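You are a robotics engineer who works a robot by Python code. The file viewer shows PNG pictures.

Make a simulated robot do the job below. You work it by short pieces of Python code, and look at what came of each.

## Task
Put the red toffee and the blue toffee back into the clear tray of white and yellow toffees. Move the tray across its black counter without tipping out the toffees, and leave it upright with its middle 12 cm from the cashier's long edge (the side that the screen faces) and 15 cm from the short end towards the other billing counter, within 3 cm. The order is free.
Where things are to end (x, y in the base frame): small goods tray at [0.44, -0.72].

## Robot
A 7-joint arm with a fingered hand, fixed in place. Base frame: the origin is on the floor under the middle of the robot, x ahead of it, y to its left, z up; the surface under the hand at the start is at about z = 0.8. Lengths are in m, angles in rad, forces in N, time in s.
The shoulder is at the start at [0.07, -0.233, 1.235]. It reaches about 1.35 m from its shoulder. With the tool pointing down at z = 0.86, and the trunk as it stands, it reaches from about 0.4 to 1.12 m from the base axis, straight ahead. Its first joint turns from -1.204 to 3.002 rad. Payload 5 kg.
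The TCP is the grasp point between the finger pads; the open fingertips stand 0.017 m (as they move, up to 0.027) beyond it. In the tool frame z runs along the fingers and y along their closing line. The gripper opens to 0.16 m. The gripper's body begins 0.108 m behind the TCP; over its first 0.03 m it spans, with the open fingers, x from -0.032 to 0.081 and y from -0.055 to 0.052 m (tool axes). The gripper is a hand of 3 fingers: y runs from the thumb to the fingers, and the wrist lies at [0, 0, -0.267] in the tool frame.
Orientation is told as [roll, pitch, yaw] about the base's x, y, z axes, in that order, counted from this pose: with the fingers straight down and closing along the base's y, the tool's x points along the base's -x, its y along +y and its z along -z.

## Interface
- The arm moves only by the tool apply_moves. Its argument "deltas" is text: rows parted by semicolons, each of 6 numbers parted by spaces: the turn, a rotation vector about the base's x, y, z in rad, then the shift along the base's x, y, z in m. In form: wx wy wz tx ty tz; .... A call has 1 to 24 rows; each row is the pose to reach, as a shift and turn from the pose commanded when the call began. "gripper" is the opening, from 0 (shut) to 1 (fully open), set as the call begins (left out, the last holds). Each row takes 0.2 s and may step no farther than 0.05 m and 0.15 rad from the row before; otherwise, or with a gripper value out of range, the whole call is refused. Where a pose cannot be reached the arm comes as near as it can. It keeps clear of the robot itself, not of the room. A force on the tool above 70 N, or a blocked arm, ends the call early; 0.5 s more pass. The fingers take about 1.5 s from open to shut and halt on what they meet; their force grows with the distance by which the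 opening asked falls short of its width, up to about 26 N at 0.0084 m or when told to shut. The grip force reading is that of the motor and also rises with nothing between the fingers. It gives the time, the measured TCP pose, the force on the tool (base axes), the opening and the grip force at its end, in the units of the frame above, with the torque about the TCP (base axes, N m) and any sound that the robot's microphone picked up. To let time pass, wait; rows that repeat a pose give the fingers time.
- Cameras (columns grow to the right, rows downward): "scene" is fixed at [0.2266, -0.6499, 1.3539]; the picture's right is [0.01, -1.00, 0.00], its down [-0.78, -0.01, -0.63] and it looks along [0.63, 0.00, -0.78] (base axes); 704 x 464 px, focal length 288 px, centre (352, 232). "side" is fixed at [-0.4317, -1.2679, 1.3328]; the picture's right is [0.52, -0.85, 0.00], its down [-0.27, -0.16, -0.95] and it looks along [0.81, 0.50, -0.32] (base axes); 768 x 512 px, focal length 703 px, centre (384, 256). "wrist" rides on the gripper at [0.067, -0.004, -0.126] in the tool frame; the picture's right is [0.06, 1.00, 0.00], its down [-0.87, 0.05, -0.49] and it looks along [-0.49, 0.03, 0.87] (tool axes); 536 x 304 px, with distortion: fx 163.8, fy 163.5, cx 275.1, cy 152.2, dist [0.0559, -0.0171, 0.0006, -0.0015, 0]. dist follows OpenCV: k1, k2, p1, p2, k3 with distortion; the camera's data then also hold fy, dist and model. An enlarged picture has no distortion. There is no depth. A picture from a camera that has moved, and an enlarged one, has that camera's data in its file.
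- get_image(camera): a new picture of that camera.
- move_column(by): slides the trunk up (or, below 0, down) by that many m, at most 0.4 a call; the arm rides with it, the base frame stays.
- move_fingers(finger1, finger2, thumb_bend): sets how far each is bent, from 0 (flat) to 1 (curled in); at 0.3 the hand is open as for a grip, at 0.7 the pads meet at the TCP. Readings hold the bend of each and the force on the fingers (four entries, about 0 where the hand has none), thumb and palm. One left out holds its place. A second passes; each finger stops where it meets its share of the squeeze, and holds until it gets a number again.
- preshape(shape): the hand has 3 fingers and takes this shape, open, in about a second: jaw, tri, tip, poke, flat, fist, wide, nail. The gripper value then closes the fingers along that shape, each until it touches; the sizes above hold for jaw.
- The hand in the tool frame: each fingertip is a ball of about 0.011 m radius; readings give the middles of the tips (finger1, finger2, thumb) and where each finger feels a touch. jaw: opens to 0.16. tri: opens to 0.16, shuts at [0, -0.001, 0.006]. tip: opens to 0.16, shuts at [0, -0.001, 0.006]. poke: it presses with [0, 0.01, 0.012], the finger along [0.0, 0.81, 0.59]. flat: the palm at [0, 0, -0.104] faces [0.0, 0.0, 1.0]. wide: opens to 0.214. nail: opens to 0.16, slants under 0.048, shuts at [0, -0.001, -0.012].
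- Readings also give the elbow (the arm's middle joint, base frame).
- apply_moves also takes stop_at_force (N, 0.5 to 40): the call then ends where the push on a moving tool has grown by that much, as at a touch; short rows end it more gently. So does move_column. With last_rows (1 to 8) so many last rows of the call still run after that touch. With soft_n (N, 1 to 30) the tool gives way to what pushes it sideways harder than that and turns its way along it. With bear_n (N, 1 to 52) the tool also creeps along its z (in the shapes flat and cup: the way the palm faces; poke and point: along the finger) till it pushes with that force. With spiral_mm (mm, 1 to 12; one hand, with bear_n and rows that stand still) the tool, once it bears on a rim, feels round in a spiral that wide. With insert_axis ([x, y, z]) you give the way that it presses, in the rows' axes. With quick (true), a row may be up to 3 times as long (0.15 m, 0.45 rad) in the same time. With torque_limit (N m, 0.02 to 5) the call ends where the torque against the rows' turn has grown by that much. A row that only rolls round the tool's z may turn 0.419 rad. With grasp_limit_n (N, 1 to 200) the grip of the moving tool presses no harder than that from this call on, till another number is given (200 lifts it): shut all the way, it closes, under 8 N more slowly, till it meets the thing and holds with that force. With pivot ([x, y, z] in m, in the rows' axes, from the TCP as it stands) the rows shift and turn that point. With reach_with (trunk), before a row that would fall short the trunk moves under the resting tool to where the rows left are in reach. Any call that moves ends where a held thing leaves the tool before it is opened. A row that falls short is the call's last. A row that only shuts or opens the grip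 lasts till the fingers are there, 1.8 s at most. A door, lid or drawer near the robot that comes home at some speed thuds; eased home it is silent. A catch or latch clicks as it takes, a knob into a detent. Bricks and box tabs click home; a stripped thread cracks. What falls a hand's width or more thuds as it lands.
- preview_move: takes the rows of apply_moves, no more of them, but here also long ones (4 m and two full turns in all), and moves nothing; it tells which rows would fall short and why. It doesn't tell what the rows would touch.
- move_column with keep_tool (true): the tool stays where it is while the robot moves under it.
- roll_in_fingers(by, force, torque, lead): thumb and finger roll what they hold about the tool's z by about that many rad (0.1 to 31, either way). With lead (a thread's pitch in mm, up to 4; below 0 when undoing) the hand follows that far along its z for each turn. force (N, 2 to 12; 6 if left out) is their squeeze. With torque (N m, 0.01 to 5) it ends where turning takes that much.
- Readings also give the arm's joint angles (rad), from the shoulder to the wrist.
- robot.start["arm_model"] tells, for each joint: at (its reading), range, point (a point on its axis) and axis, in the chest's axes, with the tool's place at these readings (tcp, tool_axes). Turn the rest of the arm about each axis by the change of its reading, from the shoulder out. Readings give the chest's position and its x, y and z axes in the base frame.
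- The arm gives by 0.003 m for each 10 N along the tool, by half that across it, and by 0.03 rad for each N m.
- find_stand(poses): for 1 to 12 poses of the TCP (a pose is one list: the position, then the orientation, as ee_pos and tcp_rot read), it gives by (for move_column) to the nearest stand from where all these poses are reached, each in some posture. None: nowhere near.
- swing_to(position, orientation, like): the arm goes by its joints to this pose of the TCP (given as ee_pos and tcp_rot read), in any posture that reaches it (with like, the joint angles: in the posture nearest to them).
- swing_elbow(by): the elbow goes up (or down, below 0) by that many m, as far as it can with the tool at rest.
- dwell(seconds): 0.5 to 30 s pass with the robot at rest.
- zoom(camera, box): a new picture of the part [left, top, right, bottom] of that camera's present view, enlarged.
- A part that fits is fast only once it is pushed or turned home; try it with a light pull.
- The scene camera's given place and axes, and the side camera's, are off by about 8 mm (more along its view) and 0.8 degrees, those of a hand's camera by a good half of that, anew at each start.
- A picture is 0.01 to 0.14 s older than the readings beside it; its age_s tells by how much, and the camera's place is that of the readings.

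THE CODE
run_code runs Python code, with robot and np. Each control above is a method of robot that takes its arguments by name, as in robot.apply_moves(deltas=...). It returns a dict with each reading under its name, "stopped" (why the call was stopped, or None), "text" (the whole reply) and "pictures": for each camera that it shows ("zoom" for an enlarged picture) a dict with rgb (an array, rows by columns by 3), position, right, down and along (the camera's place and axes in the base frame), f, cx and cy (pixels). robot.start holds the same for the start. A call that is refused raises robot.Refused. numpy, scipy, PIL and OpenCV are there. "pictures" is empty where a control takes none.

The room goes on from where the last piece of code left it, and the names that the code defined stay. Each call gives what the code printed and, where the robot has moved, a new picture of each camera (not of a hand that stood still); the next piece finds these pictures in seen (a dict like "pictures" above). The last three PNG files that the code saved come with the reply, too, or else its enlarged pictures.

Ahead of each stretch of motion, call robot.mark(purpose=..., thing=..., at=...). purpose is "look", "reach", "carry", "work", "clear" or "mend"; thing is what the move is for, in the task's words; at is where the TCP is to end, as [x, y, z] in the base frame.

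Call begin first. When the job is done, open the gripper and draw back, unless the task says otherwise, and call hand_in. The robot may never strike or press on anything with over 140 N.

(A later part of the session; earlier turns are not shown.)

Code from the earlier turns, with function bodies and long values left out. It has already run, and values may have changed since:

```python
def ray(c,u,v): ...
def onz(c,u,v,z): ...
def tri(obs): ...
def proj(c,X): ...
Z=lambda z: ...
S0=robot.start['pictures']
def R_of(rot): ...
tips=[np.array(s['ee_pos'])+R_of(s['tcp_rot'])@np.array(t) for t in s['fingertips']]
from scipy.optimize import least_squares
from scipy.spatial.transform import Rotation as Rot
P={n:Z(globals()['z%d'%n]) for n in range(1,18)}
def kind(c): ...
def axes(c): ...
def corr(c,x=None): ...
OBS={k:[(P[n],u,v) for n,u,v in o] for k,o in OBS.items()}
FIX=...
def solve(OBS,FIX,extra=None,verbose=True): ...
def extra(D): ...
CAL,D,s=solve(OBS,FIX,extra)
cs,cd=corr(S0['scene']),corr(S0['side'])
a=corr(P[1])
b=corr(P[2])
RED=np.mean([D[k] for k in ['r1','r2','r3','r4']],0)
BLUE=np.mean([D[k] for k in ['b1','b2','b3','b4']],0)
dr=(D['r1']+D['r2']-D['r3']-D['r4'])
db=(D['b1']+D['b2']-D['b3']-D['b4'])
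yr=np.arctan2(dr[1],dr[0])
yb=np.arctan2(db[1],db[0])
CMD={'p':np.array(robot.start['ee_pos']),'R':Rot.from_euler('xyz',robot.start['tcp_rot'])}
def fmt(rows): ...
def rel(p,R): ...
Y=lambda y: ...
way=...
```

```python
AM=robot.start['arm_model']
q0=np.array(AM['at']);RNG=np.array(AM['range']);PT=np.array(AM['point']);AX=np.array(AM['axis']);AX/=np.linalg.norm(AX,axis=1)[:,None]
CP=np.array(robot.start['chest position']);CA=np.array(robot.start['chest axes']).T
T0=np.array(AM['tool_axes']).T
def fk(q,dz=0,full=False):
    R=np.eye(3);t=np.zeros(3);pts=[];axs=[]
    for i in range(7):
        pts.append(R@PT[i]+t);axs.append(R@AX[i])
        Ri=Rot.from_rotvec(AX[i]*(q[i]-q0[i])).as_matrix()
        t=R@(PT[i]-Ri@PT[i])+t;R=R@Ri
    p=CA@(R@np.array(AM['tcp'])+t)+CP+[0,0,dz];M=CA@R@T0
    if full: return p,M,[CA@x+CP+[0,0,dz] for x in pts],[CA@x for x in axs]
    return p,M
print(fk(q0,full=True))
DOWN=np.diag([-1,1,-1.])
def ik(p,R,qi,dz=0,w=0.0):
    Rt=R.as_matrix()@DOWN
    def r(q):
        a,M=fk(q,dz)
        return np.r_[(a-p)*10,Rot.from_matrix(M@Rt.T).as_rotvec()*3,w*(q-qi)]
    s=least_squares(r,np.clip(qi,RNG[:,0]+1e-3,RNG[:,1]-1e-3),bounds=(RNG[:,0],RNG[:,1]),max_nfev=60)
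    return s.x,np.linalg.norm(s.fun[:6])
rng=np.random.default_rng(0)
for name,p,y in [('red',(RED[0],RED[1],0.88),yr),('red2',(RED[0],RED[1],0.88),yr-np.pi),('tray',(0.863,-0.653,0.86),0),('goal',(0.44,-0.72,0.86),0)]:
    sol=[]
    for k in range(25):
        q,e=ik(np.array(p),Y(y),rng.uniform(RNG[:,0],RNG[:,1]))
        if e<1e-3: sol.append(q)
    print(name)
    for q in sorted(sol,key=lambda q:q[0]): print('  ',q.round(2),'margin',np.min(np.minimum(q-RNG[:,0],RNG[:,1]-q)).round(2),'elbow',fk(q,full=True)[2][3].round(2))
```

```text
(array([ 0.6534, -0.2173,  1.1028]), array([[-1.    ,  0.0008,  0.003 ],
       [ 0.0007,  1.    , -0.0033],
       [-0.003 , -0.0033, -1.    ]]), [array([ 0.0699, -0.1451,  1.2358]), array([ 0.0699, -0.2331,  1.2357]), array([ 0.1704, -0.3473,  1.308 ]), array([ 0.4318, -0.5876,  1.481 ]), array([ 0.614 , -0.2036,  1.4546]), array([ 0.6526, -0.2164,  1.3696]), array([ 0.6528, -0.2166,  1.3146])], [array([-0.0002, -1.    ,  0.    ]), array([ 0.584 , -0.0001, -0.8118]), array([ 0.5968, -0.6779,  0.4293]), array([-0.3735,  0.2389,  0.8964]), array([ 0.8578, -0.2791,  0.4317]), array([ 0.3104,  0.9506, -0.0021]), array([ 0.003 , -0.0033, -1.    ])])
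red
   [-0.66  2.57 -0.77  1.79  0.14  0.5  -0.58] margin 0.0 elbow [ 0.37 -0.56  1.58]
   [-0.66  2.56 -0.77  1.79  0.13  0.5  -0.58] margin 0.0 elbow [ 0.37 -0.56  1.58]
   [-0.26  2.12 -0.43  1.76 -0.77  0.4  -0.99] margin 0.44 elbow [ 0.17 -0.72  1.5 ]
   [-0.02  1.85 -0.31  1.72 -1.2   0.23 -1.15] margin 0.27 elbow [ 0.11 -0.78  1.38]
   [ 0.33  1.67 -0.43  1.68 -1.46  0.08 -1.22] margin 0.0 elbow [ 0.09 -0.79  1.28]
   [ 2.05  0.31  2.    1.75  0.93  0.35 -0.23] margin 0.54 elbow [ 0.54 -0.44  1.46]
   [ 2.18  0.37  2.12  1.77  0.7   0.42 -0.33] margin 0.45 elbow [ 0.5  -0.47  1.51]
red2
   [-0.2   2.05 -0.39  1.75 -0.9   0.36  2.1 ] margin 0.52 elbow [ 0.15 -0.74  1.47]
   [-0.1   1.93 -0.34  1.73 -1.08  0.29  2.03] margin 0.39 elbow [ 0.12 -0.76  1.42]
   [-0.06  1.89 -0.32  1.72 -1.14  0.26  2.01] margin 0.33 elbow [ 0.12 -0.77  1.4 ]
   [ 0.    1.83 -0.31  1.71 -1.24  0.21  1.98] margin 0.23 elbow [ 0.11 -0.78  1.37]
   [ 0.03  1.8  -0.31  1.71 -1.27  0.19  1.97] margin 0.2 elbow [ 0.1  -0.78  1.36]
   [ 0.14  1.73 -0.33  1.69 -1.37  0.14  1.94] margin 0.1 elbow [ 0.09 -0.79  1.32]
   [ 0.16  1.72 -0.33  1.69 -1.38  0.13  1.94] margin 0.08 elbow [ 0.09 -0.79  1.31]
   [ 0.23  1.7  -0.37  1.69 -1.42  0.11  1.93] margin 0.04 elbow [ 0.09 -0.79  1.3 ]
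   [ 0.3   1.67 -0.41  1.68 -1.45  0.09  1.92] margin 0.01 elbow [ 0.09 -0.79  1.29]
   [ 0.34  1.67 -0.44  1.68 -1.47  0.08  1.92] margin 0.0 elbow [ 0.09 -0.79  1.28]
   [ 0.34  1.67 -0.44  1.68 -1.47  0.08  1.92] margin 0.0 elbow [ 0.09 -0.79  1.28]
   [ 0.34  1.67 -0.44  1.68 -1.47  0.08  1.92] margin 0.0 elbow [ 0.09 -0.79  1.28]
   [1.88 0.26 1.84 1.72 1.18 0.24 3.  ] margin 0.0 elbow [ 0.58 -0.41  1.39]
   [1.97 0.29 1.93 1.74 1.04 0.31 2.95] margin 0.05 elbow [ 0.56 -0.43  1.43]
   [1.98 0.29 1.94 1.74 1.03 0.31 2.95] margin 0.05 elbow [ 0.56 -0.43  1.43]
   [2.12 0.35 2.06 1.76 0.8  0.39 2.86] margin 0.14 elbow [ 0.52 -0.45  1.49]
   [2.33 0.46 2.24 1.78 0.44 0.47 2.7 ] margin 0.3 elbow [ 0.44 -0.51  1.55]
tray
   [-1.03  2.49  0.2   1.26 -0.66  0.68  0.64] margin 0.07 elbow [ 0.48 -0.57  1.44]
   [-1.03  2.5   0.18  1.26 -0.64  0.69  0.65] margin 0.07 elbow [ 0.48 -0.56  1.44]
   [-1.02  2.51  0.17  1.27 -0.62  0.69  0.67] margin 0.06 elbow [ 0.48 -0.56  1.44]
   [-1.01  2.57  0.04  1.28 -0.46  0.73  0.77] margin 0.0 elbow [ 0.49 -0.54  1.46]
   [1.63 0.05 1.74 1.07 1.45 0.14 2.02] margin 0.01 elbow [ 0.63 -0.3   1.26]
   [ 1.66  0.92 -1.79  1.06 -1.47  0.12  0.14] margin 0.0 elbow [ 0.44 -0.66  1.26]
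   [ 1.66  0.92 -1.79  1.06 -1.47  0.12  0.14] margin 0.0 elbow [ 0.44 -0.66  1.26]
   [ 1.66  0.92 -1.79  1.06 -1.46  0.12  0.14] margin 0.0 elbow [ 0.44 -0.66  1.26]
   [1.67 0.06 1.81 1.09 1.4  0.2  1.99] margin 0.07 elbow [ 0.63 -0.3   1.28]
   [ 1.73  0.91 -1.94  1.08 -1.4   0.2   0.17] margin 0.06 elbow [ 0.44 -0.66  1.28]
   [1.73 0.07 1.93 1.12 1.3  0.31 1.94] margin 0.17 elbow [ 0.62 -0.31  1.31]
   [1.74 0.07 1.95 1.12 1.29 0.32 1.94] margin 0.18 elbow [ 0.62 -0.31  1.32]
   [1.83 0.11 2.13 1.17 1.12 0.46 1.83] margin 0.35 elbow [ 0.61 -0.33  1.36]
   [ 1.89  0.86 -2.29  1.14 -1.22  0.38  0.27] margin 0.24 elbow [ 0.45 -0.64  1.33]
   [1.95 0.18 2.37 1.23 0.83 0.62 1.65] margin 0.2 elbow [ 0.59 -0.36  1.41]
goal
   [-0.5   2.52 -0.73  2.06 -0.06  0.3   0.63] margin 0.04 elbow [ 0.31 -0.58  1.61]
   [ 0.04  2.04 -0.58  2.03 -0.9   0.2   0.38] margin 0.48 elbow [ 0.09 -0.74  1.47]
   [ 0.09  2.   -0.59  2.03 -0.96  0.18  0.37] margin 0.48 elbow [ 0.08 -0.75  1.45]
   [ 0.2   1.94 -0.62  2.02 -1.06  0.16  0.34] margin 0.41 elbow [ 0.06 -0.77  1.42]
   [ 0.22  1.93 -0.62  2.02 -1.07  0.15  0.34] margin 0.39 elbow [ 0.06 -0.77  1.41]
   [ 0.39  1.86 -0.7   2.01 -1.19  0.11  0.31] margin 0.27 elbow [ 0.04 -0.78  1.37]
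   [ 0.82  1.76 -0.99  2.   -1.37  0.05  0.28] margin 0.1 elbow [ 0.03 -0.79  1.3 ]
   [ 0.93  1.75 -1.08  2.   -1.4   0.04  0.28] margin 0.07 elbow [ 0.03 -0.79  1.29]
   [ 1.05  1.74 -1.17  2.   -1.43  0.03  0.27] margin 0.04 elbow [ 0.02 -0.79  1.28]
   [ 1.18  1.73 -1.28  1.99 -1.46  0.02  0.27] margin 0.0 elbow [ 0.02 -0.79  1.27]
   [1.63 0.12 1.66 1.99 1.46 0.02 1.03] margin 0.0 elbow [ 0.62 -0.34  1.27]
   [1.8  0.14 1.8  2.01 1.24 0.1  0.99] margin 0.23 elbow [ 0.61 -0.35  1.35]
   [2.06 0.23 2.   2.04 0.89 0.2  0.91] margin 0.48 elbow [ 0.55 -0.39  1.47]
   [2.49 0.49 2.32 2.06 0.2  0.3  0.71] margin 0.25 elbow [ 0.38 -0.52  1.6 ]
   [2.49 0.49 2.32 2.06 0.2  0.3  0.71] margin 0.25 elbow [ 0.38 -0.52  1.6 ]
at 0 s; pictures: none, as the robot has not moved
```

```python
MID=RNG.mean(1);HALF=(RNG[:,1]-RNG[:,0])/2
def jac(q,dz):
    p,M,pts,axs=fk(q,dz,True)
    return p,M,np.array([np.r_[np.cross(a,p-x),a] for x,a in zip(pts,axs)]).T
def track(q,p,R,dz,k=0.0):
    Rt=R.as_matrix()@DOWN
    for it in range(8):
        a,M,J=jac(q,dz)
        e=np.r_[p-a,Rot.from_matrix(Rt@M.T).as_rotvec()]
        W=np.ones(7)
        for rep in range(3):
            Jw=J*W
            Jp=Jw.T@np.linalg.inv(Jw@Jw.T+1e-5*np.eye(6))
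            dq=W*(Jp@e)
            if it==0 and k:
                m=np.minimum(q-RNG[:,0],RNG[:,1]-q)
                g=-np.sign(q-MID)*np.clip(0.5-m,0,None)
                dq+=k*W*((np.eye(7)-Jp@Jw)@(g*W))
            bad=(q+dq<RNG[:,0])|(q+dq>RNG[:,1])
            if not (bad&(W>0)).any(): break
            W[bad]=0
        q=np.clip(q+dq,RNG[:,0],RNG[:,1])
    a,M=fk(q,dz)
    return q,np.linalg.norm(a-p)
def sim(q,p,y,way,dz,k,show=True):
    p=np.array(p);out=[]
    for p1,y1 in way:
        p1=np.array(p1);n=int(max(np.linalg.norm(p1-p)/0.02,abs(y1-y)/0.08))+1;mm=9;ee=0
        for i in range(1,n+1):
            q,e=track(q,p+(p1-p)*i/n,Y(y+(y1-y)*i/n),dz,k);ee=max(ee,e);mm=min(mm,np.min(np.minimum(q-RNG[:,0],RNG[:,1]-q)))
        p,y=p1,y1
        if show: print('  ',p1.round(2),round(y1,2),q.round(2),'m%.2f e%.3f'%(mm,ee),fk(q,dz,True)[2][3].round(2))
    return q
W2=[way[i] for i in (1,2,4,5,7,8,10,11,13,14,15,16)]
for dz in (0.1,0.2,0.3):
    print('dz',dz);sim(q0.copy(),CMD['p']+[0,0,dz],0,W2,dz,0.3)
print('B');sim(np.array([2.18,0.37,2.12,1.77,0.7,0.42,-0.33]),way[1][0],yr,W2,0,0.3)
print('C');sim(np.array([-0.26,2.12,-0.43,1.76,-0.77,0.4,-0.99]),way[1][0],yr,W2,0,0.3)
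```

```text
dz 0.1
   [ 0.51 -0.81  0.88] 1.3 [ 1.99  1.59 -2.18  1.64 -1.38 -0.02 -1.25] m0.00 e0.000 [ 0.1  -0.8   1.32]
   [ 0.51 -0.81  0.8 ] 1.3 [ 1.81  1.54 -2.21  1.6  -1.17 -0.   -1.25] m0.14 e0.000 [ 0.12 -0.79  1.33]
   [ 0.85 -0.62  0.93] 1.57 [ 1.82  0.9  -2.17  1.22 -1.24  0.28 -1.26] m0.22 e0.000 [ 0.44 -0.65  1.41]
   [ 0.85 -0.62  0.81] 1.57 [ 1.65  0.87 -2.17  1.15 -1.09  0.26 -1.24] m0.25 e0.000 [ 0.46 -0.64  1.35]
   [ 0.86 -0.65  0.93] 0 [ 1.78  0.89 -2.13  1.11 -1.27  0.29  0.23] m0.19 e0.000 [ 0.45 -0.65  1.4 ]
   [ 0.86 -0.65  0.86] 0 [ 1.7   0.87 -2.16  1.08 -1.16  0.3   0.25] m0.22 e0.000 [ 0.46 -0.64  1.37]
   [ 0.44 -0.72  0.93] 0 [ 0.68  1.77 -0.94  1.99 -1.28  0.04  0.28] m0.01 e0.000 [ 0.04 -0.79  1.41]
   [ 0.44 -0.72  0.86] 0 [ 0.58  1.72 -0.98  1.95 -1.16 -0.03  0.27] m0.22 e0.000 [ 0.06 -0.79  1.39]
   [ 0.39 -0.97  0.9 ] -0.78 [ 0.47  1.81 -0.98  1.46 -1.1   0.26  0.58] m0.33 e0.000 [ 0.04 -0.79  1.44]
   [ 0.39 -0.97  0.8 ] -0.78 [ 0.41  1.71 -1.04  1.4  -0.97  0.23  0.58] m0.40 e0.000 [ 0.07 -0.79  1.38]
   [ 0.42 -0.69  0.92] -1.57 [ 0.51  1.82 -0.86  2.08 -1.17  0.03  1.93] m0.29 e0.000 [ 0.04 -0.78  1.44]
   [ 0.42 -0.69  0.81] -1.57 [ 0.39  1.72 -0.93  2.   -1.03 -0.09  1.88] m0.32 e0.000 [ 0.07 -0.79  1.39]
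dz 0.2
   [ 0.51 -0.81  0.88] 1.3 [ 1.73  1.52 -2.18  1.58 -1.13  0.   -1.24] m0.05 e0.000 [ 0.13 -0.79  1.42]
   [ 0.51 -0.81  0.8 ] 1.3 [ 1.55  1.45 -2.19  1.51 -0.93  0.03 -1.22] m0.38 e0.000 [ 0.17 -0.79  1.41]
   [ 0.85 -0.62  0.93] 1.57 [ 1.66  0.88 -2.12  1.16 -1.14  0.24 -1.26] m0.32 e0.000 [ 0.45 -0.65  1.45]
   [ 0.85 -0.62  0.81] 1.57 [ 1.48  0.82 -2.12  1.03 -1.    0.25 -1.27] m0.35 e0.000 [ 0.47 -0.62  1.38]
   [ 0.86 -0.65  0.93] 0 [ 1.6   0.87 -2.02  1.04 -1.2   0.23  0.2 ] m0.27 e0.000 [ 0.46 -0.64  1.43]
   [ 0.86 -0.65  0.86] 0 [ 1.52  0.83 -2.09  0.98 -1.09  0.27  0.22] m0.30 e0.000 [ 0.47 -0.63  1.4 ]
   [ 0.44 -0.72  0.93] 0 [ 1.75  1.69 -2.05  1.92 -1.29 -0.12  0.21] m0.18 e0.000 [ 0.04 -0.79  1.41]
   [ 0.44 -0.72  0.86] 0 [ 1.64  1.63 -2.13  1.86 -1.1  -0.14  0.2 ] m0.22 e0.000 [ 0.07 -0.8   1.42]
   [ 0.39 -0.97  0.9 ] -0.78 [ 1.6   1.69 -2.    1.36 -1.18  0.08  0.46] m0.29 e0.000 [ 0.04 -0.79  1.42]
   [ 0.39 -0.97  0.8 ] -0.78 [ 1.46  1.59 -2.16  1.28 -0.9   0.18  0.55] m0.34 e0.000 [ 0.09 -0.8   1.41]
   [ 0.42 -0.69  0.92] -1.57 [ 1.54  1.7  -1.91  2.   -1.23 -0.15  1.84] m0.23 e0.000 [ 0.03 -0.79  1.42]
   [ 0.42 -0.69  0.81] -1.57 [ 1.41  1.59 -2.05  1.89 -0.96 -0.18  1.81] m0.28 e0.000 [ 0.09 -0.8   1.42]
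dz 0.3
   [ 0.51 -0.81  0.88] 1.3 [ 1.49  1.43 -2.16  1.49 -0.89  0.04 -1.22] m0.05 e0.000 [ 0.18 -0.78  1.51]
   [ 0.51 -0.81  0.8 ] 1.3 [ 1.3   1.33 -2.15  1.38 -0.73  0.08 -1.19] m0.40 e0.000 [ 0.22 -0.77  1.47]
   [ 0.85 -0.62  0.93] 1.57 [ 1.49  0.84 -2.07  1.05 -1.05  0.22 -1.29] m0.42 e0.000 [ 0.47 -0.63  1.49]
   [ 0.85 -0.62  0.81] 1.57 [ 1.31  0.73 -2.08  0.84 -0.91  0.27 -1.31] m0.44 e0.000 [ 0.49 -0.58  1.41]
   [ 0.86 -0.65  0.93] 0 [ 1.38  0.83 -1.83  0.89 -1.17  0.14  0.11] m0.29 e0.000 [ 0.47 -0.62  1.45]
   [ 0.86 -0.65  0.86] 0 [ 1.3   0.76 -1.89  0.78 -1.07  0.2   0.1 ] m0.32 e0.000 [ 0.48 -0.59  1.41]
   [ 0.44 -0.72  0.93] 0 [ 1.39  1.59 -1.96  1.83 -1.01 -0.14  0.2 ] m0.40 e0.000 [ 0.09 -0.8   1.52]
   [ 0.44 -0.72  0.86] 0 [ 1.31  1.51 -2.04  1.75 -0.85 -0.13  0.19] m0.49 e0.000 [ 0.13 -0.79  1.5 ]
   [ 0.39 -0.97  0.9 ] -0.78 [ 1.33  1.58 -2.03  1.28 -0.89  0.19  0.55] m0.53 e0.000 [ 0.09 -0.8   1.51]
   [ 0.39 -0.97  0.8 ] -0.78 [ 1.15  1.44 -2.12  1.16 -0.63  0.29  0.67] m0.44 e0.000 [ 0.16 -0.79  1.47]
   [ 0.42 -0.69  0.92] -1.57 [ 1.32  1.6  -1.93  1.9  -0.98 -0.18  1.81] m0.47 e0.000 [ 0.08 -0.8   1.52]
   [ 0.42 -0.69  0.81] -1.57 [ 1.2   1.46 -2.05  1.76 -0.74 -0.18  1.79] m0.52 e0.000 [ 0.15 -0.79  1.49]
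B
   [ 0.51 -0.81  0.88] 1.3 [ 2.18  0.37  2.11  1.77  0.7   0.42 -0.32] m0.45 e0.000 [ 0.5  -0.47  1.51]
   [ 0.51 -0.81  0.8 ] 1.3 [ 2.06  0.42  2.19  1.73  0.7   0.32 -0.31] m0.38 e0.000 [ 0.52 -0.49  1.45]
   [ 0.85 -0.62  0.93] 1.57 [2.   0.08 2.23 1.31 1.   0.58 0.16] m0.34 e0.000 [ 0.59 -0.31  1.45]
   [ 0.85 -0.62  0.81] 1.57 [1.83 0.08 2.22 1.26 1.   0.44 0.19] m0.34 e0.000 [ 0.62 -0.31  1.35]
   [ 0.86 -0.65  0.93] 0 [1.99 0.14 2.26 1.22 0.98 0.64 1.73] m0.31 e0.000 [ 0.58 -0.34  1.44]
   [ 0.86 -0.65  0.86] 0 [1.89 0.14 2.24 1.2  1.   0.54 1.76] m0.32 e0.000 [ 0.6  -0.34  1.39]
   [ 0.44 -0.72  0.93] 0 [2.09 0.16 1.87 2.05 1.   0.28 0.93] m0.36 e0.000 [ 0.55 -0.36  1.5 ]
   [ 0.44 -0.72  0.86] 0 [2.01 0.21 1.96 2.03 0.96 0.18 0.93] m0.47 e0.000 [ 0.57 -0.38  1.45]
   [ 0.39 -0.97  0.9 ] -0.78 [2.15 0.62 1.89 1.54 0.9  0.49 1.68] m0.51 e0.000 [ 0.44 -0.59  1.47]
   [ 0.39 -0.97  0.8 ] -0.78 [2.02 0.69 2.03 1.5  0.84 0.39 1.67] m0.54 e0.000 [ 0.45 -0.62  1.4 ]
   [ 0.42 -0.69  0.92] -1.57 [2.3  0.22 2.05 2.15 0.67 0.29 2.39] m0.37 e0.000 [ 0.48 -0.39  1.58]
   [ 0.42 -0.69  0.81] -1.57 [2.13 0.31 2.17 2.1  0.66 0.13 2.41] m0.37 e0.000 [ 0.52 -0.44  1.5 ]
C
   [ 0.51 -0.81  0.88] 1.3 [-0.25  2.12 -0.43  1.76 -0.78  0.4  -0.99] m0.45 e0.000 [ 0.17 -0.72  1.5 ]
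   [ 0.51 -0.81  0.8 ] 1.3 [-0.39  2.03 -0.36  1.73 -0.74  0.31 -1.  ] m0.47 e0.000 [ 0.19 -0.74  1.44]
   [ 0.85 -0.62  0.93] 1.57 [-0.93  2.44  0.33  1.33 -0.89  0.63 -1.02] m0.13 e0.000 [ 0.44 -0.59  1.47]
   [ 0.85 -0.62  0.81] 1.57 [-1.12  2.41  0.4   1.3  -0.81  0.53 -1.  ] m0.03 e0.000 [ 0.47 -0.6   1.39]
   [ 0.86 -0.65  0.93] 0 [-1.03  2.37  0.52  1.2  -1.08  0.58  0.37] m0.04 e0.000 [ 0.44 -0.61  1.42]
   [ 0.86 -0.65  0.86] 0 [-1.11  2.38  0.5   1.2  -0.97  0.56  0.43] m0.04 e0.000 [ 0.46 -0.61  1.39]
   [ 0.44 -0.72  0.93] 0 [ 0.16  2.08 -0.57  2.05 -1.01  0.28  0.37] m0.08 e0.000 [ 0.06 -0.73  1.49]
   [ 0.44 -0.72  0.86] 0 [ 0.1   2.   -0.59  2.03 -0.96  0.18  0.37] m0.47 e0.000 [ 0.08 -0.75  1.45]
   [ 0.39 -0.97  0.9 ] -0.78 [ 0.18  2.   -0.79  1.52 -0.99  0.45  0.66] m0.48 e0.000 [ 0.06 -0.76  1.45]
   [ 0.39 -0.97  0.8 ] -0.78 [ 0.15  1.88 -0.83  1.49 -0.92  0.36  0.67] m0.49 e0.000 [ 0.07 -0.78  1.38]
   [ 0.42 -0.69  0.92] -1.57 [ 0.29  2.02 -0.62  2.13 -1.1   0.21  1.97] m0.37 e0.000 [ 0.03 -0.75  1.46]
   [ 0.42 -0.69  0.81] -1.57 [ 0.17  1.91 -0.67  2.09 -0.98  0.06  1.96] m0.39 e0.000 [ 0.07 -0.77  1.4 ]
at 0 s; pictures: none, as the robot has not moved
```

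```python
def show(r):
    print({k:r[k] for k in ('time','stopped','ee_pos','tcp_rot','ft_force','ft_torque','grip_width','grasp_force','finger forces','fingertips','joint angles','elbow') if k in r})
robot.mark(purpose='reach',thing='red toffee',at=[float(RED[0]),float(RED[1]),0.803])
r=robot.move_column(by=0.25,keep_tool=True);print(r['text'])
r=robot.preshape(shape='nail');print(r['text'])
print(robot.preview_move(deltas=fmt([rel(p,Y(y)) for p,y in way[:12]]))['text'])
```

```text
time: 4.4
ee_pos: [0.6573, -0.2222, 1.097]
tcp_rot: [0.002, 0.002, 0.001]
ft_force: [-0.2, -0.7, -0.5]
ft_torque: [0.0, 0.02, 0.0]
grip_width: 0.16
grasp_force: 0.0
shape: jaw
bend: [0.3, 0.3, 0.3]
finger forces: [0.0, 0.1, 0.1, 0.0, 0.0, 0.1]
fingertips: [[0.0142, 0.0903, 0.006], [-0.0153, 0.0901, 0.0056], [0.0005, -0.092, 0.0057]]
joint angles: [1.868, 0.742, -2.039, 2.077, -1.237, 0.061, 1.297]
elbow: [0.4928, -0.5878, 1.5987]
trunk travel left (down, up): [-0.875, 0.065]
chest position: [0.0066, -0.0063, 1.4872]
chest axes: [[1.0, 0.0, -0.0044], [0.0, 1.0, 0.0041], [0.0044, -0.0041, 1.0]]
time: 5.3
ee_pos: [0.6573, -0.2222, 1.0974]
tcp_rot: [0.002, 0.002, 0.001]
ft_force: [-0.6, -0.3, 0.3]
ft_torque: [-0.02, 0.05, -0.02]
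grip_width: 0.16
grasp_force: 0.0
shape: nail
bend: [0.3, 0.3, 0.3]
finger forces: [0.1, 0.1, 0.0, 0.0, 0.1, 0.0]
fingertips: [[0.0142, 0.0903, 0.006], [-0.0153, 0.0901, 0.0056], [0.0005, -0.092, 0.0057]]
joint angles: [1.868, 0.742, -2.039, 2.077, -1.237, 0.063, 1.297]
elbow: [0.4928, -0.5878, 1.5987]
trunk travel left (down, up): [-0.875, 0.065]
chest position: [0.0066, -0.0063, 1.4872]
chest axes: [[1.0, 0.0, -0.0044], [0.0, 1.0, 0.0041], [0.0044, -0.0041, 1.0]]
every row is in reach
fingertips at the last pose, as now bent (base frame): [[0.423, -0.629, 0.856], [0.453, -0.629, 0.856], [0.438, -0.811, 0.857]]
at 5 s; pictures: scene, wrist, side
```

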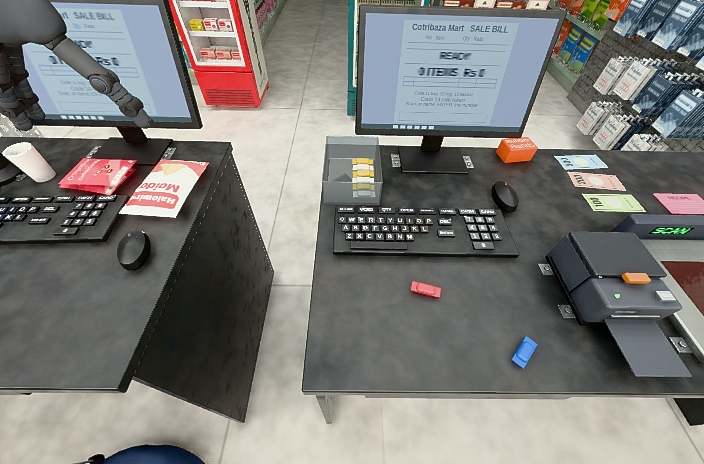

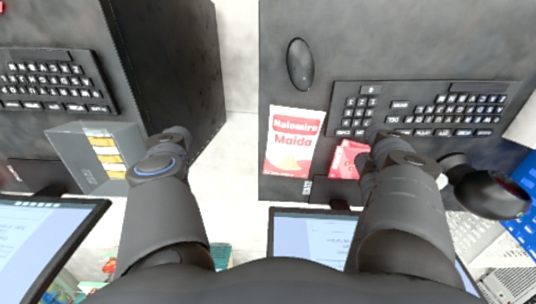

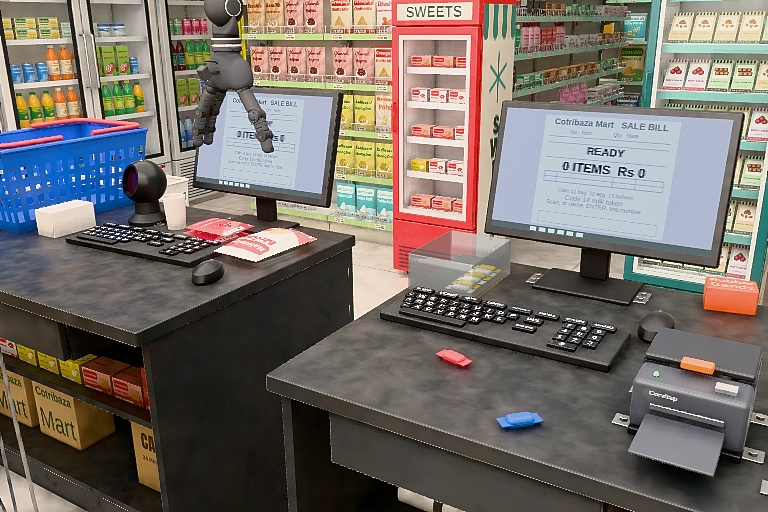

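```python
from math import comb
def sync(r):
    CMD['p']=np.array(r['ee_pos']);CMD['R']=Rot.from_euler('xyz',r['tcp_rot'])
def plan(ctrl,R1,vmax=0.044,wmax=0.13,rot_span=(0,1),ramp=2.5,nmin=1):
    """Bezier from the commanded pose through control points; eased speed"""
    C=np.array([CMD['p']]+[np.array(c,float) for c in ctrl]);m=len(C)-1
    t=np.linspace(0,1,600);B=sum(comb(m,i)*(t**i*(1-t)**(m-i))[:,None]*C[i] for i in range(m+1))
    return plan_pts(B,R1,vmax,wmax,rot_span,ramp,nmin)
def plan_pts(B,R1,vmax=0.044,wmax=0.13,rot_span=(0,1),ramp=2.5,nmin=1):
    ds=np.linalg.norm(np.diff(B,axis=0),axis=1);s=np.r_[0,np.cumsum(ds)];u=s/max(s[-1],1e-9)
    rv=(R1*CMD['R'].inv()).as_rotvec()
    f=np.clip((u-rot_span[0])/(rot_span[1]-rot_span[0]),0,1)
    cost=np.r_[0,np.cumsum(np.maximum(ds/vmax,np.diff(f)*np.linalg.norm(rv)/wmax))]
    for n in range(nmin,60):
        i=np.arange(n)+0.5;v=np.minimum(1,np.minimum(i,n-i)/ramp)
        if v.sum()>=cost[-1]: break
    cc=np.cumsum(v)/v.sum()*cost[-1]
    return [np.r_[rv*np.interp(c,cost,f),[np.interp(c,cost,B[:,j])-CMD['p'][j] for j in range(3)]] for c in cc]
def run(rows,**kw):
    r=robot.apply_moves(deltas=fmt(rows),**kw)
    CMD['p']=CMD['p']+rows[-1][3:];CMD['R']=Rot.from_rotvec(rows[-1][:3])*CMD['R']
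    if r['stopped'] or 'bear_n' in kw: sync(r)
    show(r);return r
sync(r)
rows=plan([(0.60,-0.50,1.05),(RED[0],RED[1],0.98),(RED[0],RED[1],0.85)],Y(yr),rot_span=(0,0.9))
print(len(rows));pv=robot.preview_move(deltas=fmt(rows));print(pv['text'])
if 'every row is in reach' in pv['text']:
    r=run(rows,gripper=0.034/0.16)
    zw=robot.zoom(camera='wrist',box=[185,60,365,220])
    zs=robot.zoom(camera='side',box=[390,270,520,380])
    zc=robot.zoom(camera='scene',box=[370,210,510,320])
```

```text
18
every row is in reach
fingertips at the last pose, as now bent (base frame): [[0.422, -0.799, 0.846], [0.43, -0.77, 0.846], [0.602, -0.834, 0.847]]
{'time': 10.1, 'stopped': None, 'ee_pos': [0.513, -0.8073, 0.8526], 'tcp_rot': [-0.002, 0.0, 1.3], 'ft_force': [-0.3, 0.1, 0.9], 'ft_torque': [-0.01, -0.02, 0.01], 'grip_width': 0.0351, 'grasp_force': 0.2, 'finger forces': [0.0, 0.0, 0.0, 0.0, 0.0, 0.0], 'fingertips': [[0.0149, 0.0268, -0.0123], [-0.0151, 0.0274, -0.0125], [-0.0001, -0.0285, -0.0127]], 'joint angles': [1.684, 1.456, -2.321, 1.553, -0.93, 0.016, -1.199], 'elbow': [0.1661, -0.7862, 1.4703]}
at 10 s; pictures: scene, wrist, side, 028_zoom.png, 029_zoom.png, 030_zoom.png
```

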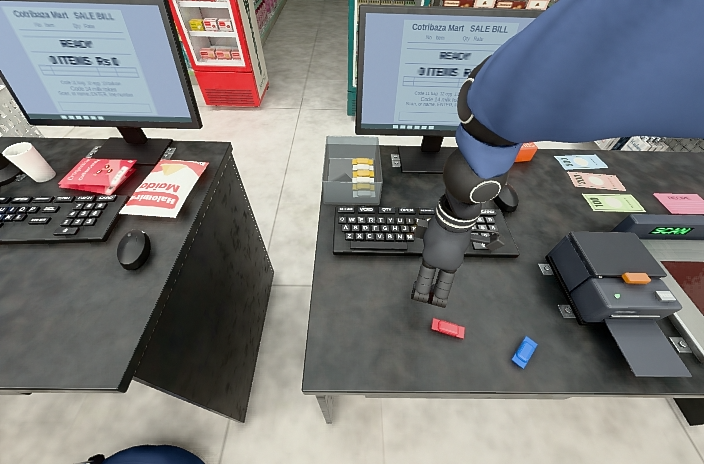

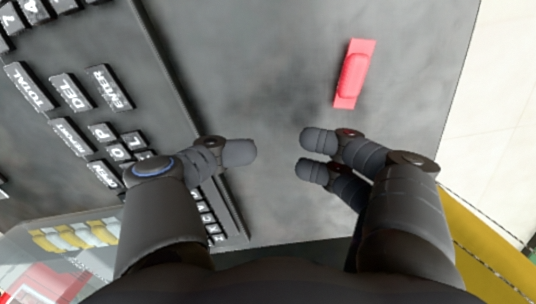

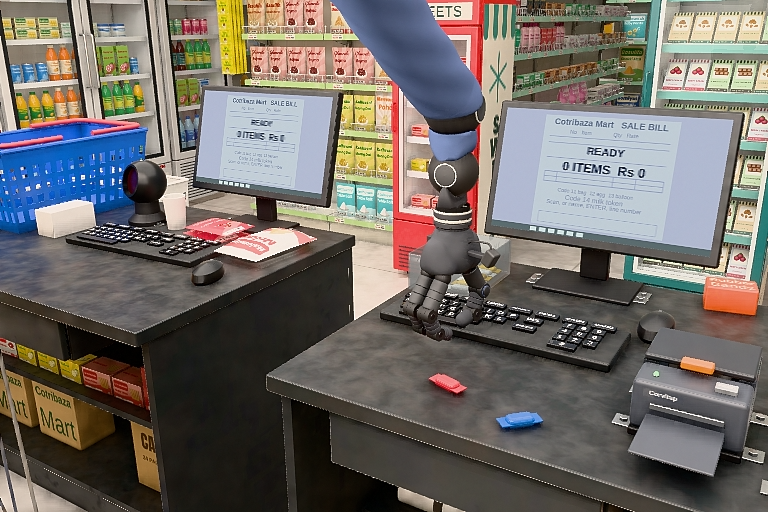

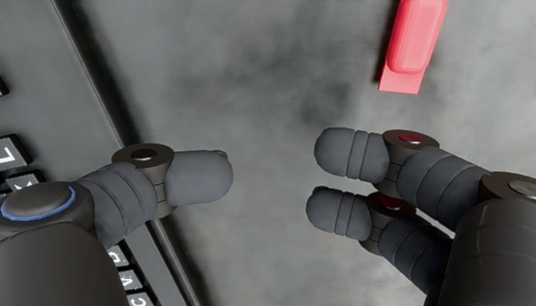

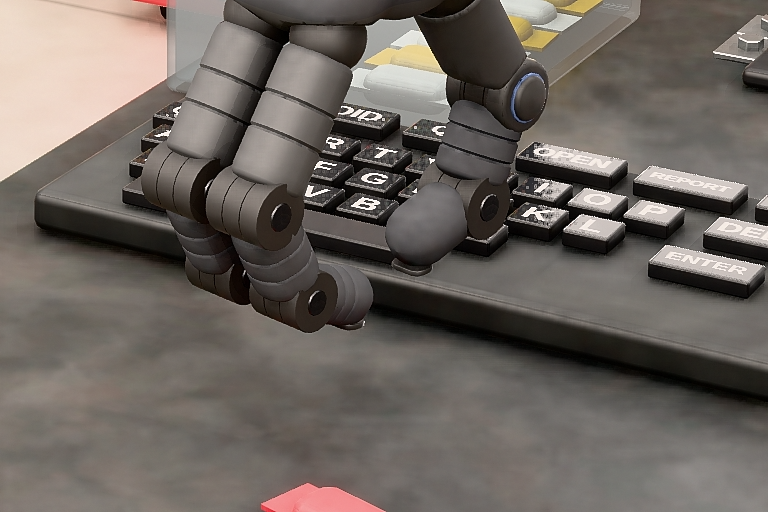

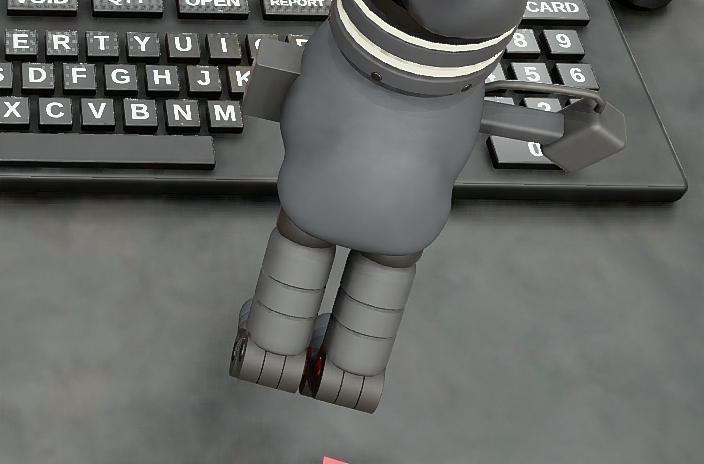

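```python
print(r['text'])
za=robot.zoom(camera='scene',box=[405,295,555,380])
zb=robot.zoom(camera='side',box=[415,355,555,445])
zw2=robot.zoom(camera='wrist',box=[295,25,415,125])
```

```text
time: 10.1
ee_pos: [0.513, -0.8073, 0.8526]
tcp_rot: [-0.002, 0.0, 1.3]
ft_force: [-0.3, 0.1, 0.9]
ft_torque: [-0.01, -0.02, 0.01]
grip_width: 0.0351
grasp_force: 0.2
shape: nail
bend: [0.67, 0.67, 0.52]
finger forces: [0.0, 0.0, 0.0, 0.0, 0.0, 0.0]
fingertips: [[0.0149, 0.0268, -0.0123], [-0.0151, 0.0274, -0.0125], [-0.0001, -0.0285, -0.0127]]
joint angles: [1.684, 1.456, -2.321, 1.553, -0.93, 0.016, -1.199]
elbow: [0.1661, -0.7862, 1.4703]
joints allow a turn about the tool's z of: [4.189, -1.745]
trunk travel left (down, up): [-0.875, 0.065]
chest position: [0.0034, -0.0103, 1.4856]
chest axes: [[1.0, 0.0001, -0.0023], [-0.0001, 1.0, 0.0068], [0.0023, -0.0068, 1.0]]
at 10 s; pictures: 032_zoom.png, 033_zoom.png, 034_zoom.png
```

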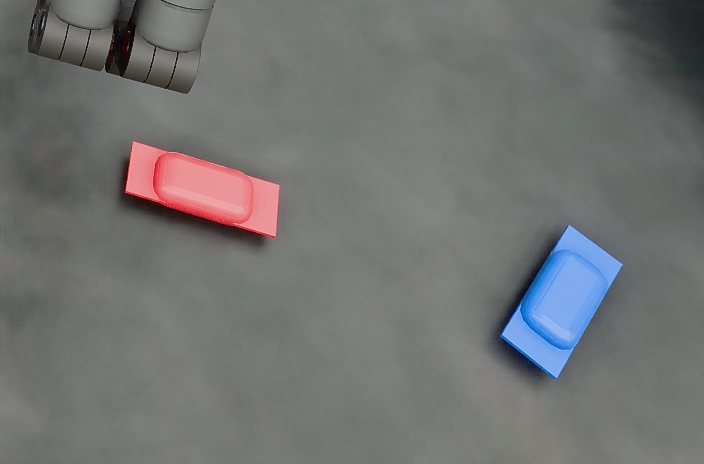

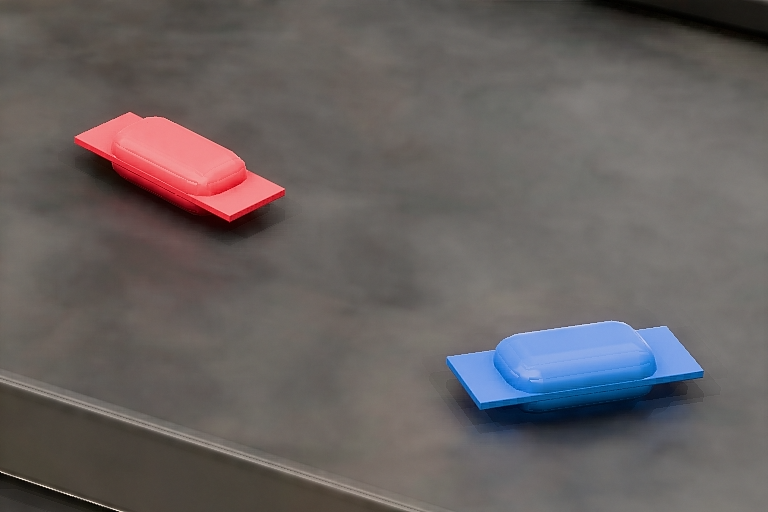

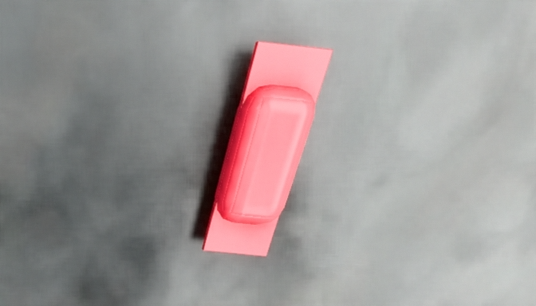

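```python
A_,B_,W_,W1=Z(za),Z(zb),Z(zw2),Z(zw)
OBS.update({'n1':[(A_,133,141),(B_,130,112),(W_,203,250)],'n2':[(A_,125,192),(B_,75,137),(W_,267,256)],'n3':[(A_,276,237),(B_,229,217),(W_,332,49)],'n4':[(A_,280,185),(B_,285,189),(W_,257,41)]})
def wtips(r): return [np.array(r['ee_pos'])+R_of(r['tcp_rot'])@np.array(t) for t in r['fingertips']]
t2=wtips(r)
print([proj(corr(W1),t) for t in t2],[proj(W1,t) for t in t2])
FIX2=FIX+[(t2[0],W1,339,152),(t2[1],W1,328,209),(t2[2],W1,209,178),(t2[2],Z(zs),417,233),(t2[0],Z(zs),343,294)]
print('before',[tri([(corr(c),u,v) for c,u,v in OBS[k][:2]])[0] for k in ('n1','n2','n3','n4')])
CAL,D,s=solve(OBS,FIX2,extra)
print(CAL.reshape(3,6),s.cost)
for k in ['n1','n2','n3','n4','b1','b2','b3','b4','trNL','trNR','trFL','trFR','corner']: print(k,D[k])
RED=np.mean([D[k] for k in ['n1','n2','n3','n4']],0);dr=(D['n1']+D['n2']-D['n3']-D['n4']);yr=np.arctan2(dr[1],dr[0]);print(RED,yr)
# knuckles in the tool frame
Rt=R_of(r['tcp_rot']);pt=np.array(r['ee_pos'])
def onplane(c,u,v,xt):
    p,d=ray(corr(c),u,v);p=Rt.T@(p-pt);d=Rt.T@d
    return p+d*(xt-p[0])/d[0]
print('f1 mid',onplane(Z(zs),280,217,0.029),'f1 dist',onplane(Z(zs),317,301,0.028),'th mid',onplane(Z(zs),530,98,0.016),'th dist',onplane(Z(zs),490,208,0.014))
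print('wrist: f1 mid',onplane(seen['wrist'],418,160,0.029),'f1 dist',onplane(W1,411,138,0.028),'th mid',onplane(W1,38,199,0.016),'th dist',onplane(W1,143,154,0.014))
print('toffee top',tri([(corr(A_),203,186),(corr(B_),180,150),(corr(W_),271,152)]))
```

```text
[array([332.6984, 152.4944]), array([323.6772, 210.3701]), array([203.4027, 176.4181])] [array([340.2317, 152.8766]), array([329.7456, 214.6458]), array([201.1235, 178.5832])]
before [array([ 0.4504, -0.815 ,  0.8069]), array([ 0.4291, -0.8083,  0.8068]), array([ 0.4114, -0.8657,  0.8066]), array([ 0.4325, -0.8723,  0.8069])]
  fix 0 [-5.3944  0.1493]
  fix 0 [-2.6645  4.7723]
  fix 0 [-8.526   0.9535]
  fix 1 [1.7871 0.1975]
  fix 1 [0.9646 2.5474]
  fix 1 [3.746  1.2245]
  fix 2 [-2.6999  0.1134]
  fix 2 [-0.9491  0.7932]
  fix 2 [-1.3902 -2.2193]
  fix 1 [-0.329  -0.8627]
  fix 1 [-0.7779 -2.4465]
[[-0.0051  0.0195 -0.0129 -0.0013  0.0028 -0.0006]
 [-0.001  -0.0087  0.0083  0.0035 -0.     -0.0055]
 [ 0.0005 -0.008  -0.0018  0.0005  0.0012 -0.0104]] 21.462484135162114
n1 [ 0.4491 -0.82    0.809 ]
n2 [ 0.4276 -0.8134  0.8091]
n3 [ 0.41   -0.8709  0.8088]
n4 [ 0.4313 -0.8775  0.809 ]
b1 [ 0.4164 -0.9922  0.8089]
b2 [ 0.4009 -1.0076  0.8086]
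b3 [ 0.3585 -0.9652  0.8084]
b4 [ 0.3739 -0.9498  0.809 ]
trNL [ 0.7651 -0.5841  0.8781]
trNR [ 0.7651 -0.7316  0.8783]
trFL [ 0.9626 -0.5825  0.8776]
trFR [ 0.9577 -0.7315  0.8801]
corner [ 0.3215 -0.5754  0.7988]
[ 0.4295 -0.8455  0.809 ] 1.2714282217836863
f1 mid [ 0.029   0.073  -0.0583] f1 dist [ 0.028   0.0536 -0.0218] th mid [ 0.016  -0.0693 -0.0571] th dist [ 0.014  -0.0515 -0.0194]
wrist: f1 mid [ 0.029   0.0709 -0.0612] f1 dist [ 0.028   0.0506 -0.0245] th mid [ 0.016  -0.0688 -0.0596] th dist [ 0.014  -0.0517 -0.0229]
toffee top (array([ 0.4289, -0.846 ,  0.8128]), [0.0016, 0.0006, 0.0016])
at 10 s; pictures: none, as the robot has not moved
```

```python
sync(r)
RED=np.array([0.430,-0.8435,0.80])
robot.mark(purpose='reach',thing='red toffee',at=[0.430,-0.8435,0.801])
rows=plan([(RED[0]+0.01,RED[1]+0.004,0.853),(RED[0],RED[1],0.853),(RED[0],RED[1],0.808)],Y(yr),vmax=0.022,ramp=2,rot_span=(0,0.6))
print(len(rows),np.array(rows)[:,3:]+CMD['p'])
r=run(rows)
zw=robot.zoom(camera='wrist',box=[205,90,345,210])
zs=robot.zoom(camera='side',box=[390,320,510,410])
```

```text
8 [[ 0.5084 -0.8093  0.8526]
 [ 0.4946 -0.8154  0.8527]
 [ 0.4761 -0.8235  0.8524]
 [ 0.4577 -0.8316  0.851 ]
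 [ 0.4403 -0.8391  0.845 ]
 [ 0.4313 -0.843   0.8281]
 [ 0.43   -0.8435  0.813 ]
 [ 0.43   -0.8435  0.808 ]]
{'time': 12.1, 'stopped': None, 'ee_pos': [0.4297, -0.8444, 0.8066], 'tcp_rot': [0.0, -0.004, 1.269], 'ft_force': [0.0, 0.2, -0.6], 'ft_torque': [-0.04, -0.01, 0.03], 'grip_width': 0.0351, 'grasp_force': 0.1, 'finger forces': [0.0, 0.0, 0.0, 0.0, 0.0, 0.0], 'fingertips': [[0.0149, 0.0268, -0.0123], [-0.0151, 0.0274, -0.0125], [-0.0001, -0.0285, -0.0127]], 'joint angles': [1.58, 1.548, -2.307, 1.545, -0.84, 0.012, -1.267], 'elbow': [0.1105, -0.7939, 1.4599]}
at 12 s; pictures: scene, wrist, side, 036_zoom.png, 037_zoom.png
```

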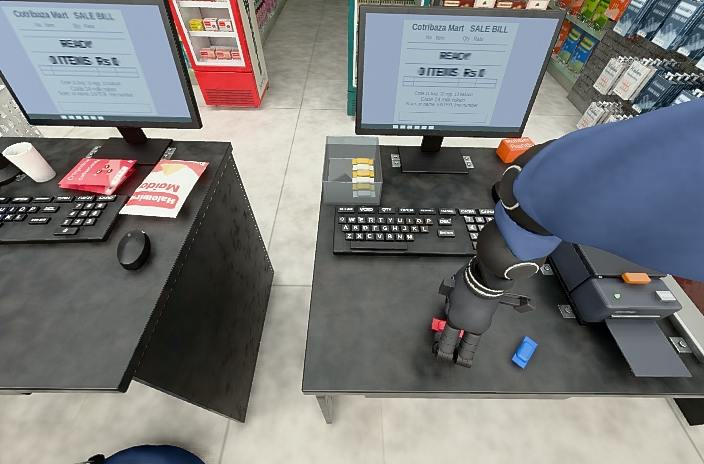

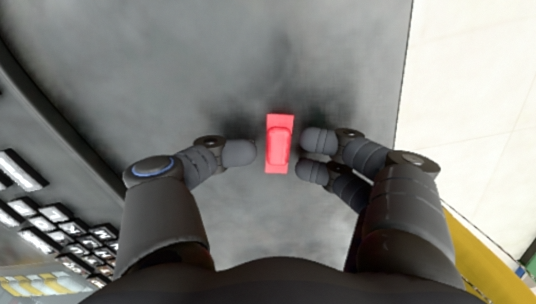

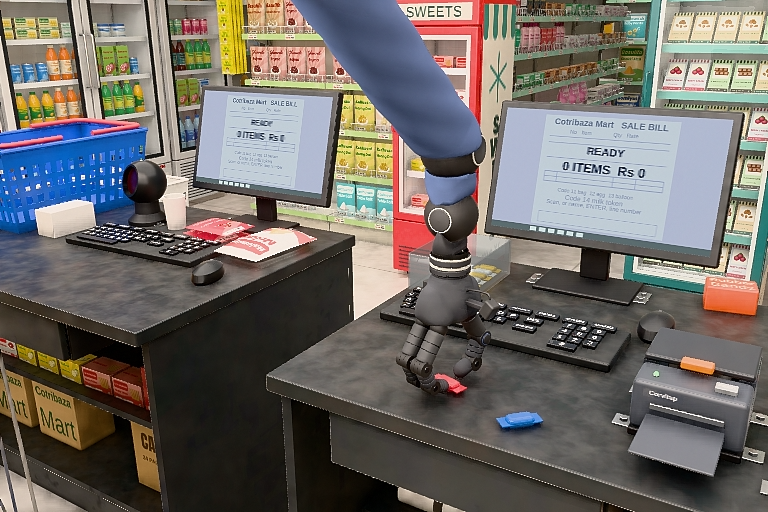

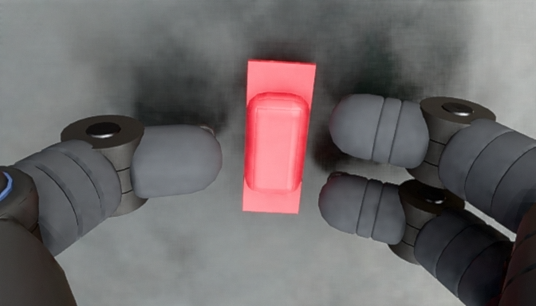

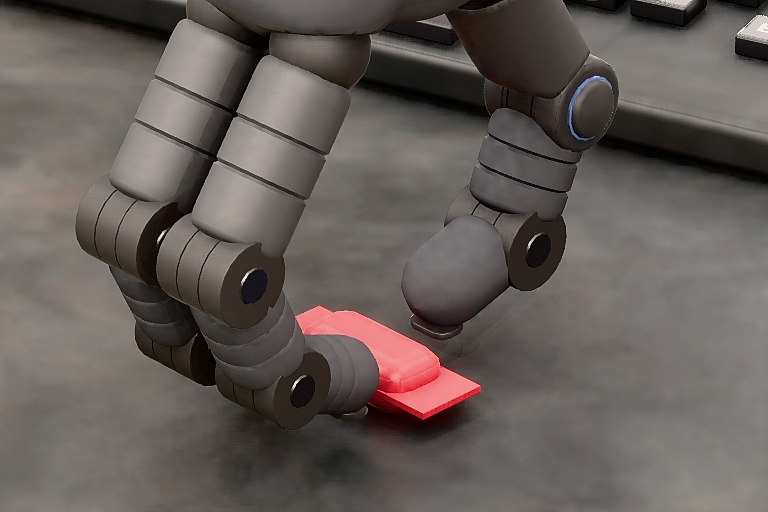

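```python
c=corr(Z(zw));pts=[onz(c,u,v,0.8075) for u,v in [(248,60),(316,63),(243,211),(298,213)]]
ctr=np.mean(pts,0);off=R_of(r['tcp_rot']).T@(ctr-np.array(r['ee_pos']));print(ctr,off)
Z6=np.zeros(6)
assert abs(off[0])<0.006 and abs(off[1])<0.004
r=run([Z6]*3,bear_n=3);print(r['text'].splitlines()[-3:])
```

```text
[ 0.4291 -0.8437  0.8075] [-0.0005  0.0008 -0.0009]
{'time': 12.9, 'stopped': None, 'ee_pos': [0.4317, -0.8458, 0.8068], 'tcp_rot': [-0.002, -0.004, 1.269], 'ft_force': [0.5, 0.2, 0.4], 'ft_torque': [0.02, -0.03, 0.02], 'grip_width': 0.0351, 'grasp_force': 0.0, 'finger forces': [0.0, 0.0, 0.0, 0.0, 0.1, 0.0], 'fingertips': [[0.0149, 0.0268, -0.0123], [-0.0151, 0.0274, -0.0125], [-0.0001, -0.0285, -0.0127]], 'joint angles': [1.574, 1.545, -2.309, 1.541, -0.833, 0.014, -1.265], 'elbow': [0.1129, -0.7927, 1.456]}
['trunk travel left (down, up): [-0.873, 0.067]', 'chest position: [0.0024, -0.0099, 1.4818]', 'chest axes: [[1.0, 0.0, -0.002], [0.0, 1.0, 0.007], [0.002, -0.007, 1.0]]']
at 13 s; pictures: scene, wrist, side
```

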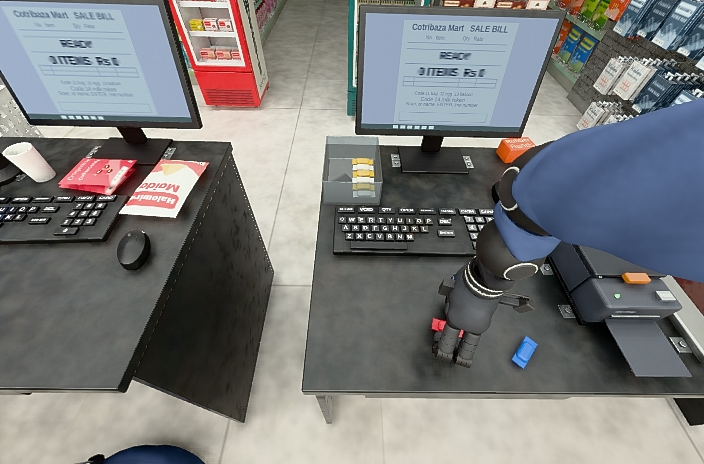

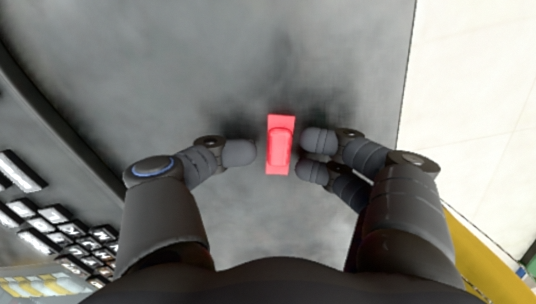

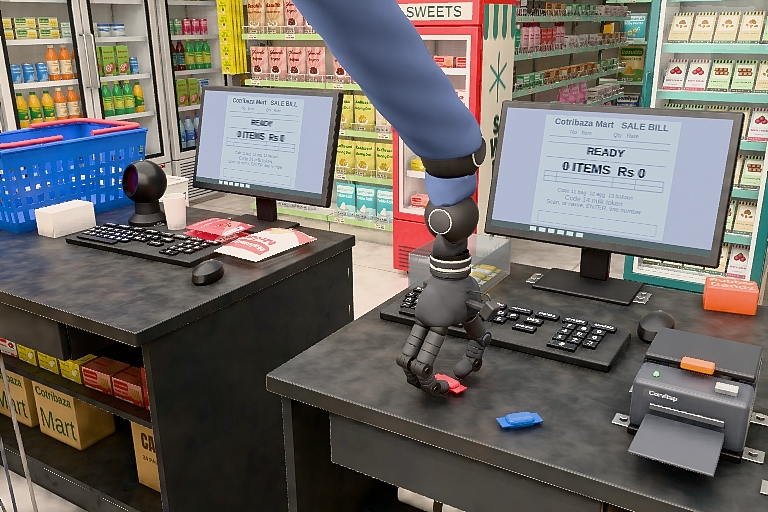

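```python
sync(r)
d=np.array([0.4295,-0.844,0])-CMD['p']*[1,1,0]
rows=[np.r_[0,0,0,d[0],d[1],-0.003],np.r_[0,0,0,d[0],d[1],-0.006],np.r_[0,0,0,d[0],d[1],-0.008],np.r_[0,0,0,d[0],d[1],-0.010],np.r_[0,0,0,d[0],d[1],-0.012]]
r=run(rows,stop_at_force=2.5)
zs=robot.zoom(camera='side',box=[390,320,510,410])
```

```text
{'time': 14.2, 'stopped': "stopped in row 4: the force on the tool changed by as much as was asked; the commanded pose now lies on the row's line, as far along as the tool got", 'ee_pos': [0.4276, -0.8424, 0.7985], 'tcp_rot': [-0.002, -0.004, 1.269], 'ft_force': [-0.3, 0.4, 0.6], 'ft_torque': [-0.01, -0.02, 0.0], 'grip_width': 0.0351, 'grasp_force': 0.1, 'finger forces': [0.1, 0.0, 0.0, 0.0, 0.7, 0.0], 'fingertips': [[0.0149, 0.0268, -0.0123], [-0.0151, 0.0274, -0.0125], [-0.0001, -0.0285, -0.0127]], 'joint angles': [1.559, 1.538, -2.313, 1.541, -0.813, 0.014, -1.26], 'elbow': [0.1161, -0.7924, 1.4544]}
at 14 s; pictures: scene, wrist, side, 042_zoom.png
```

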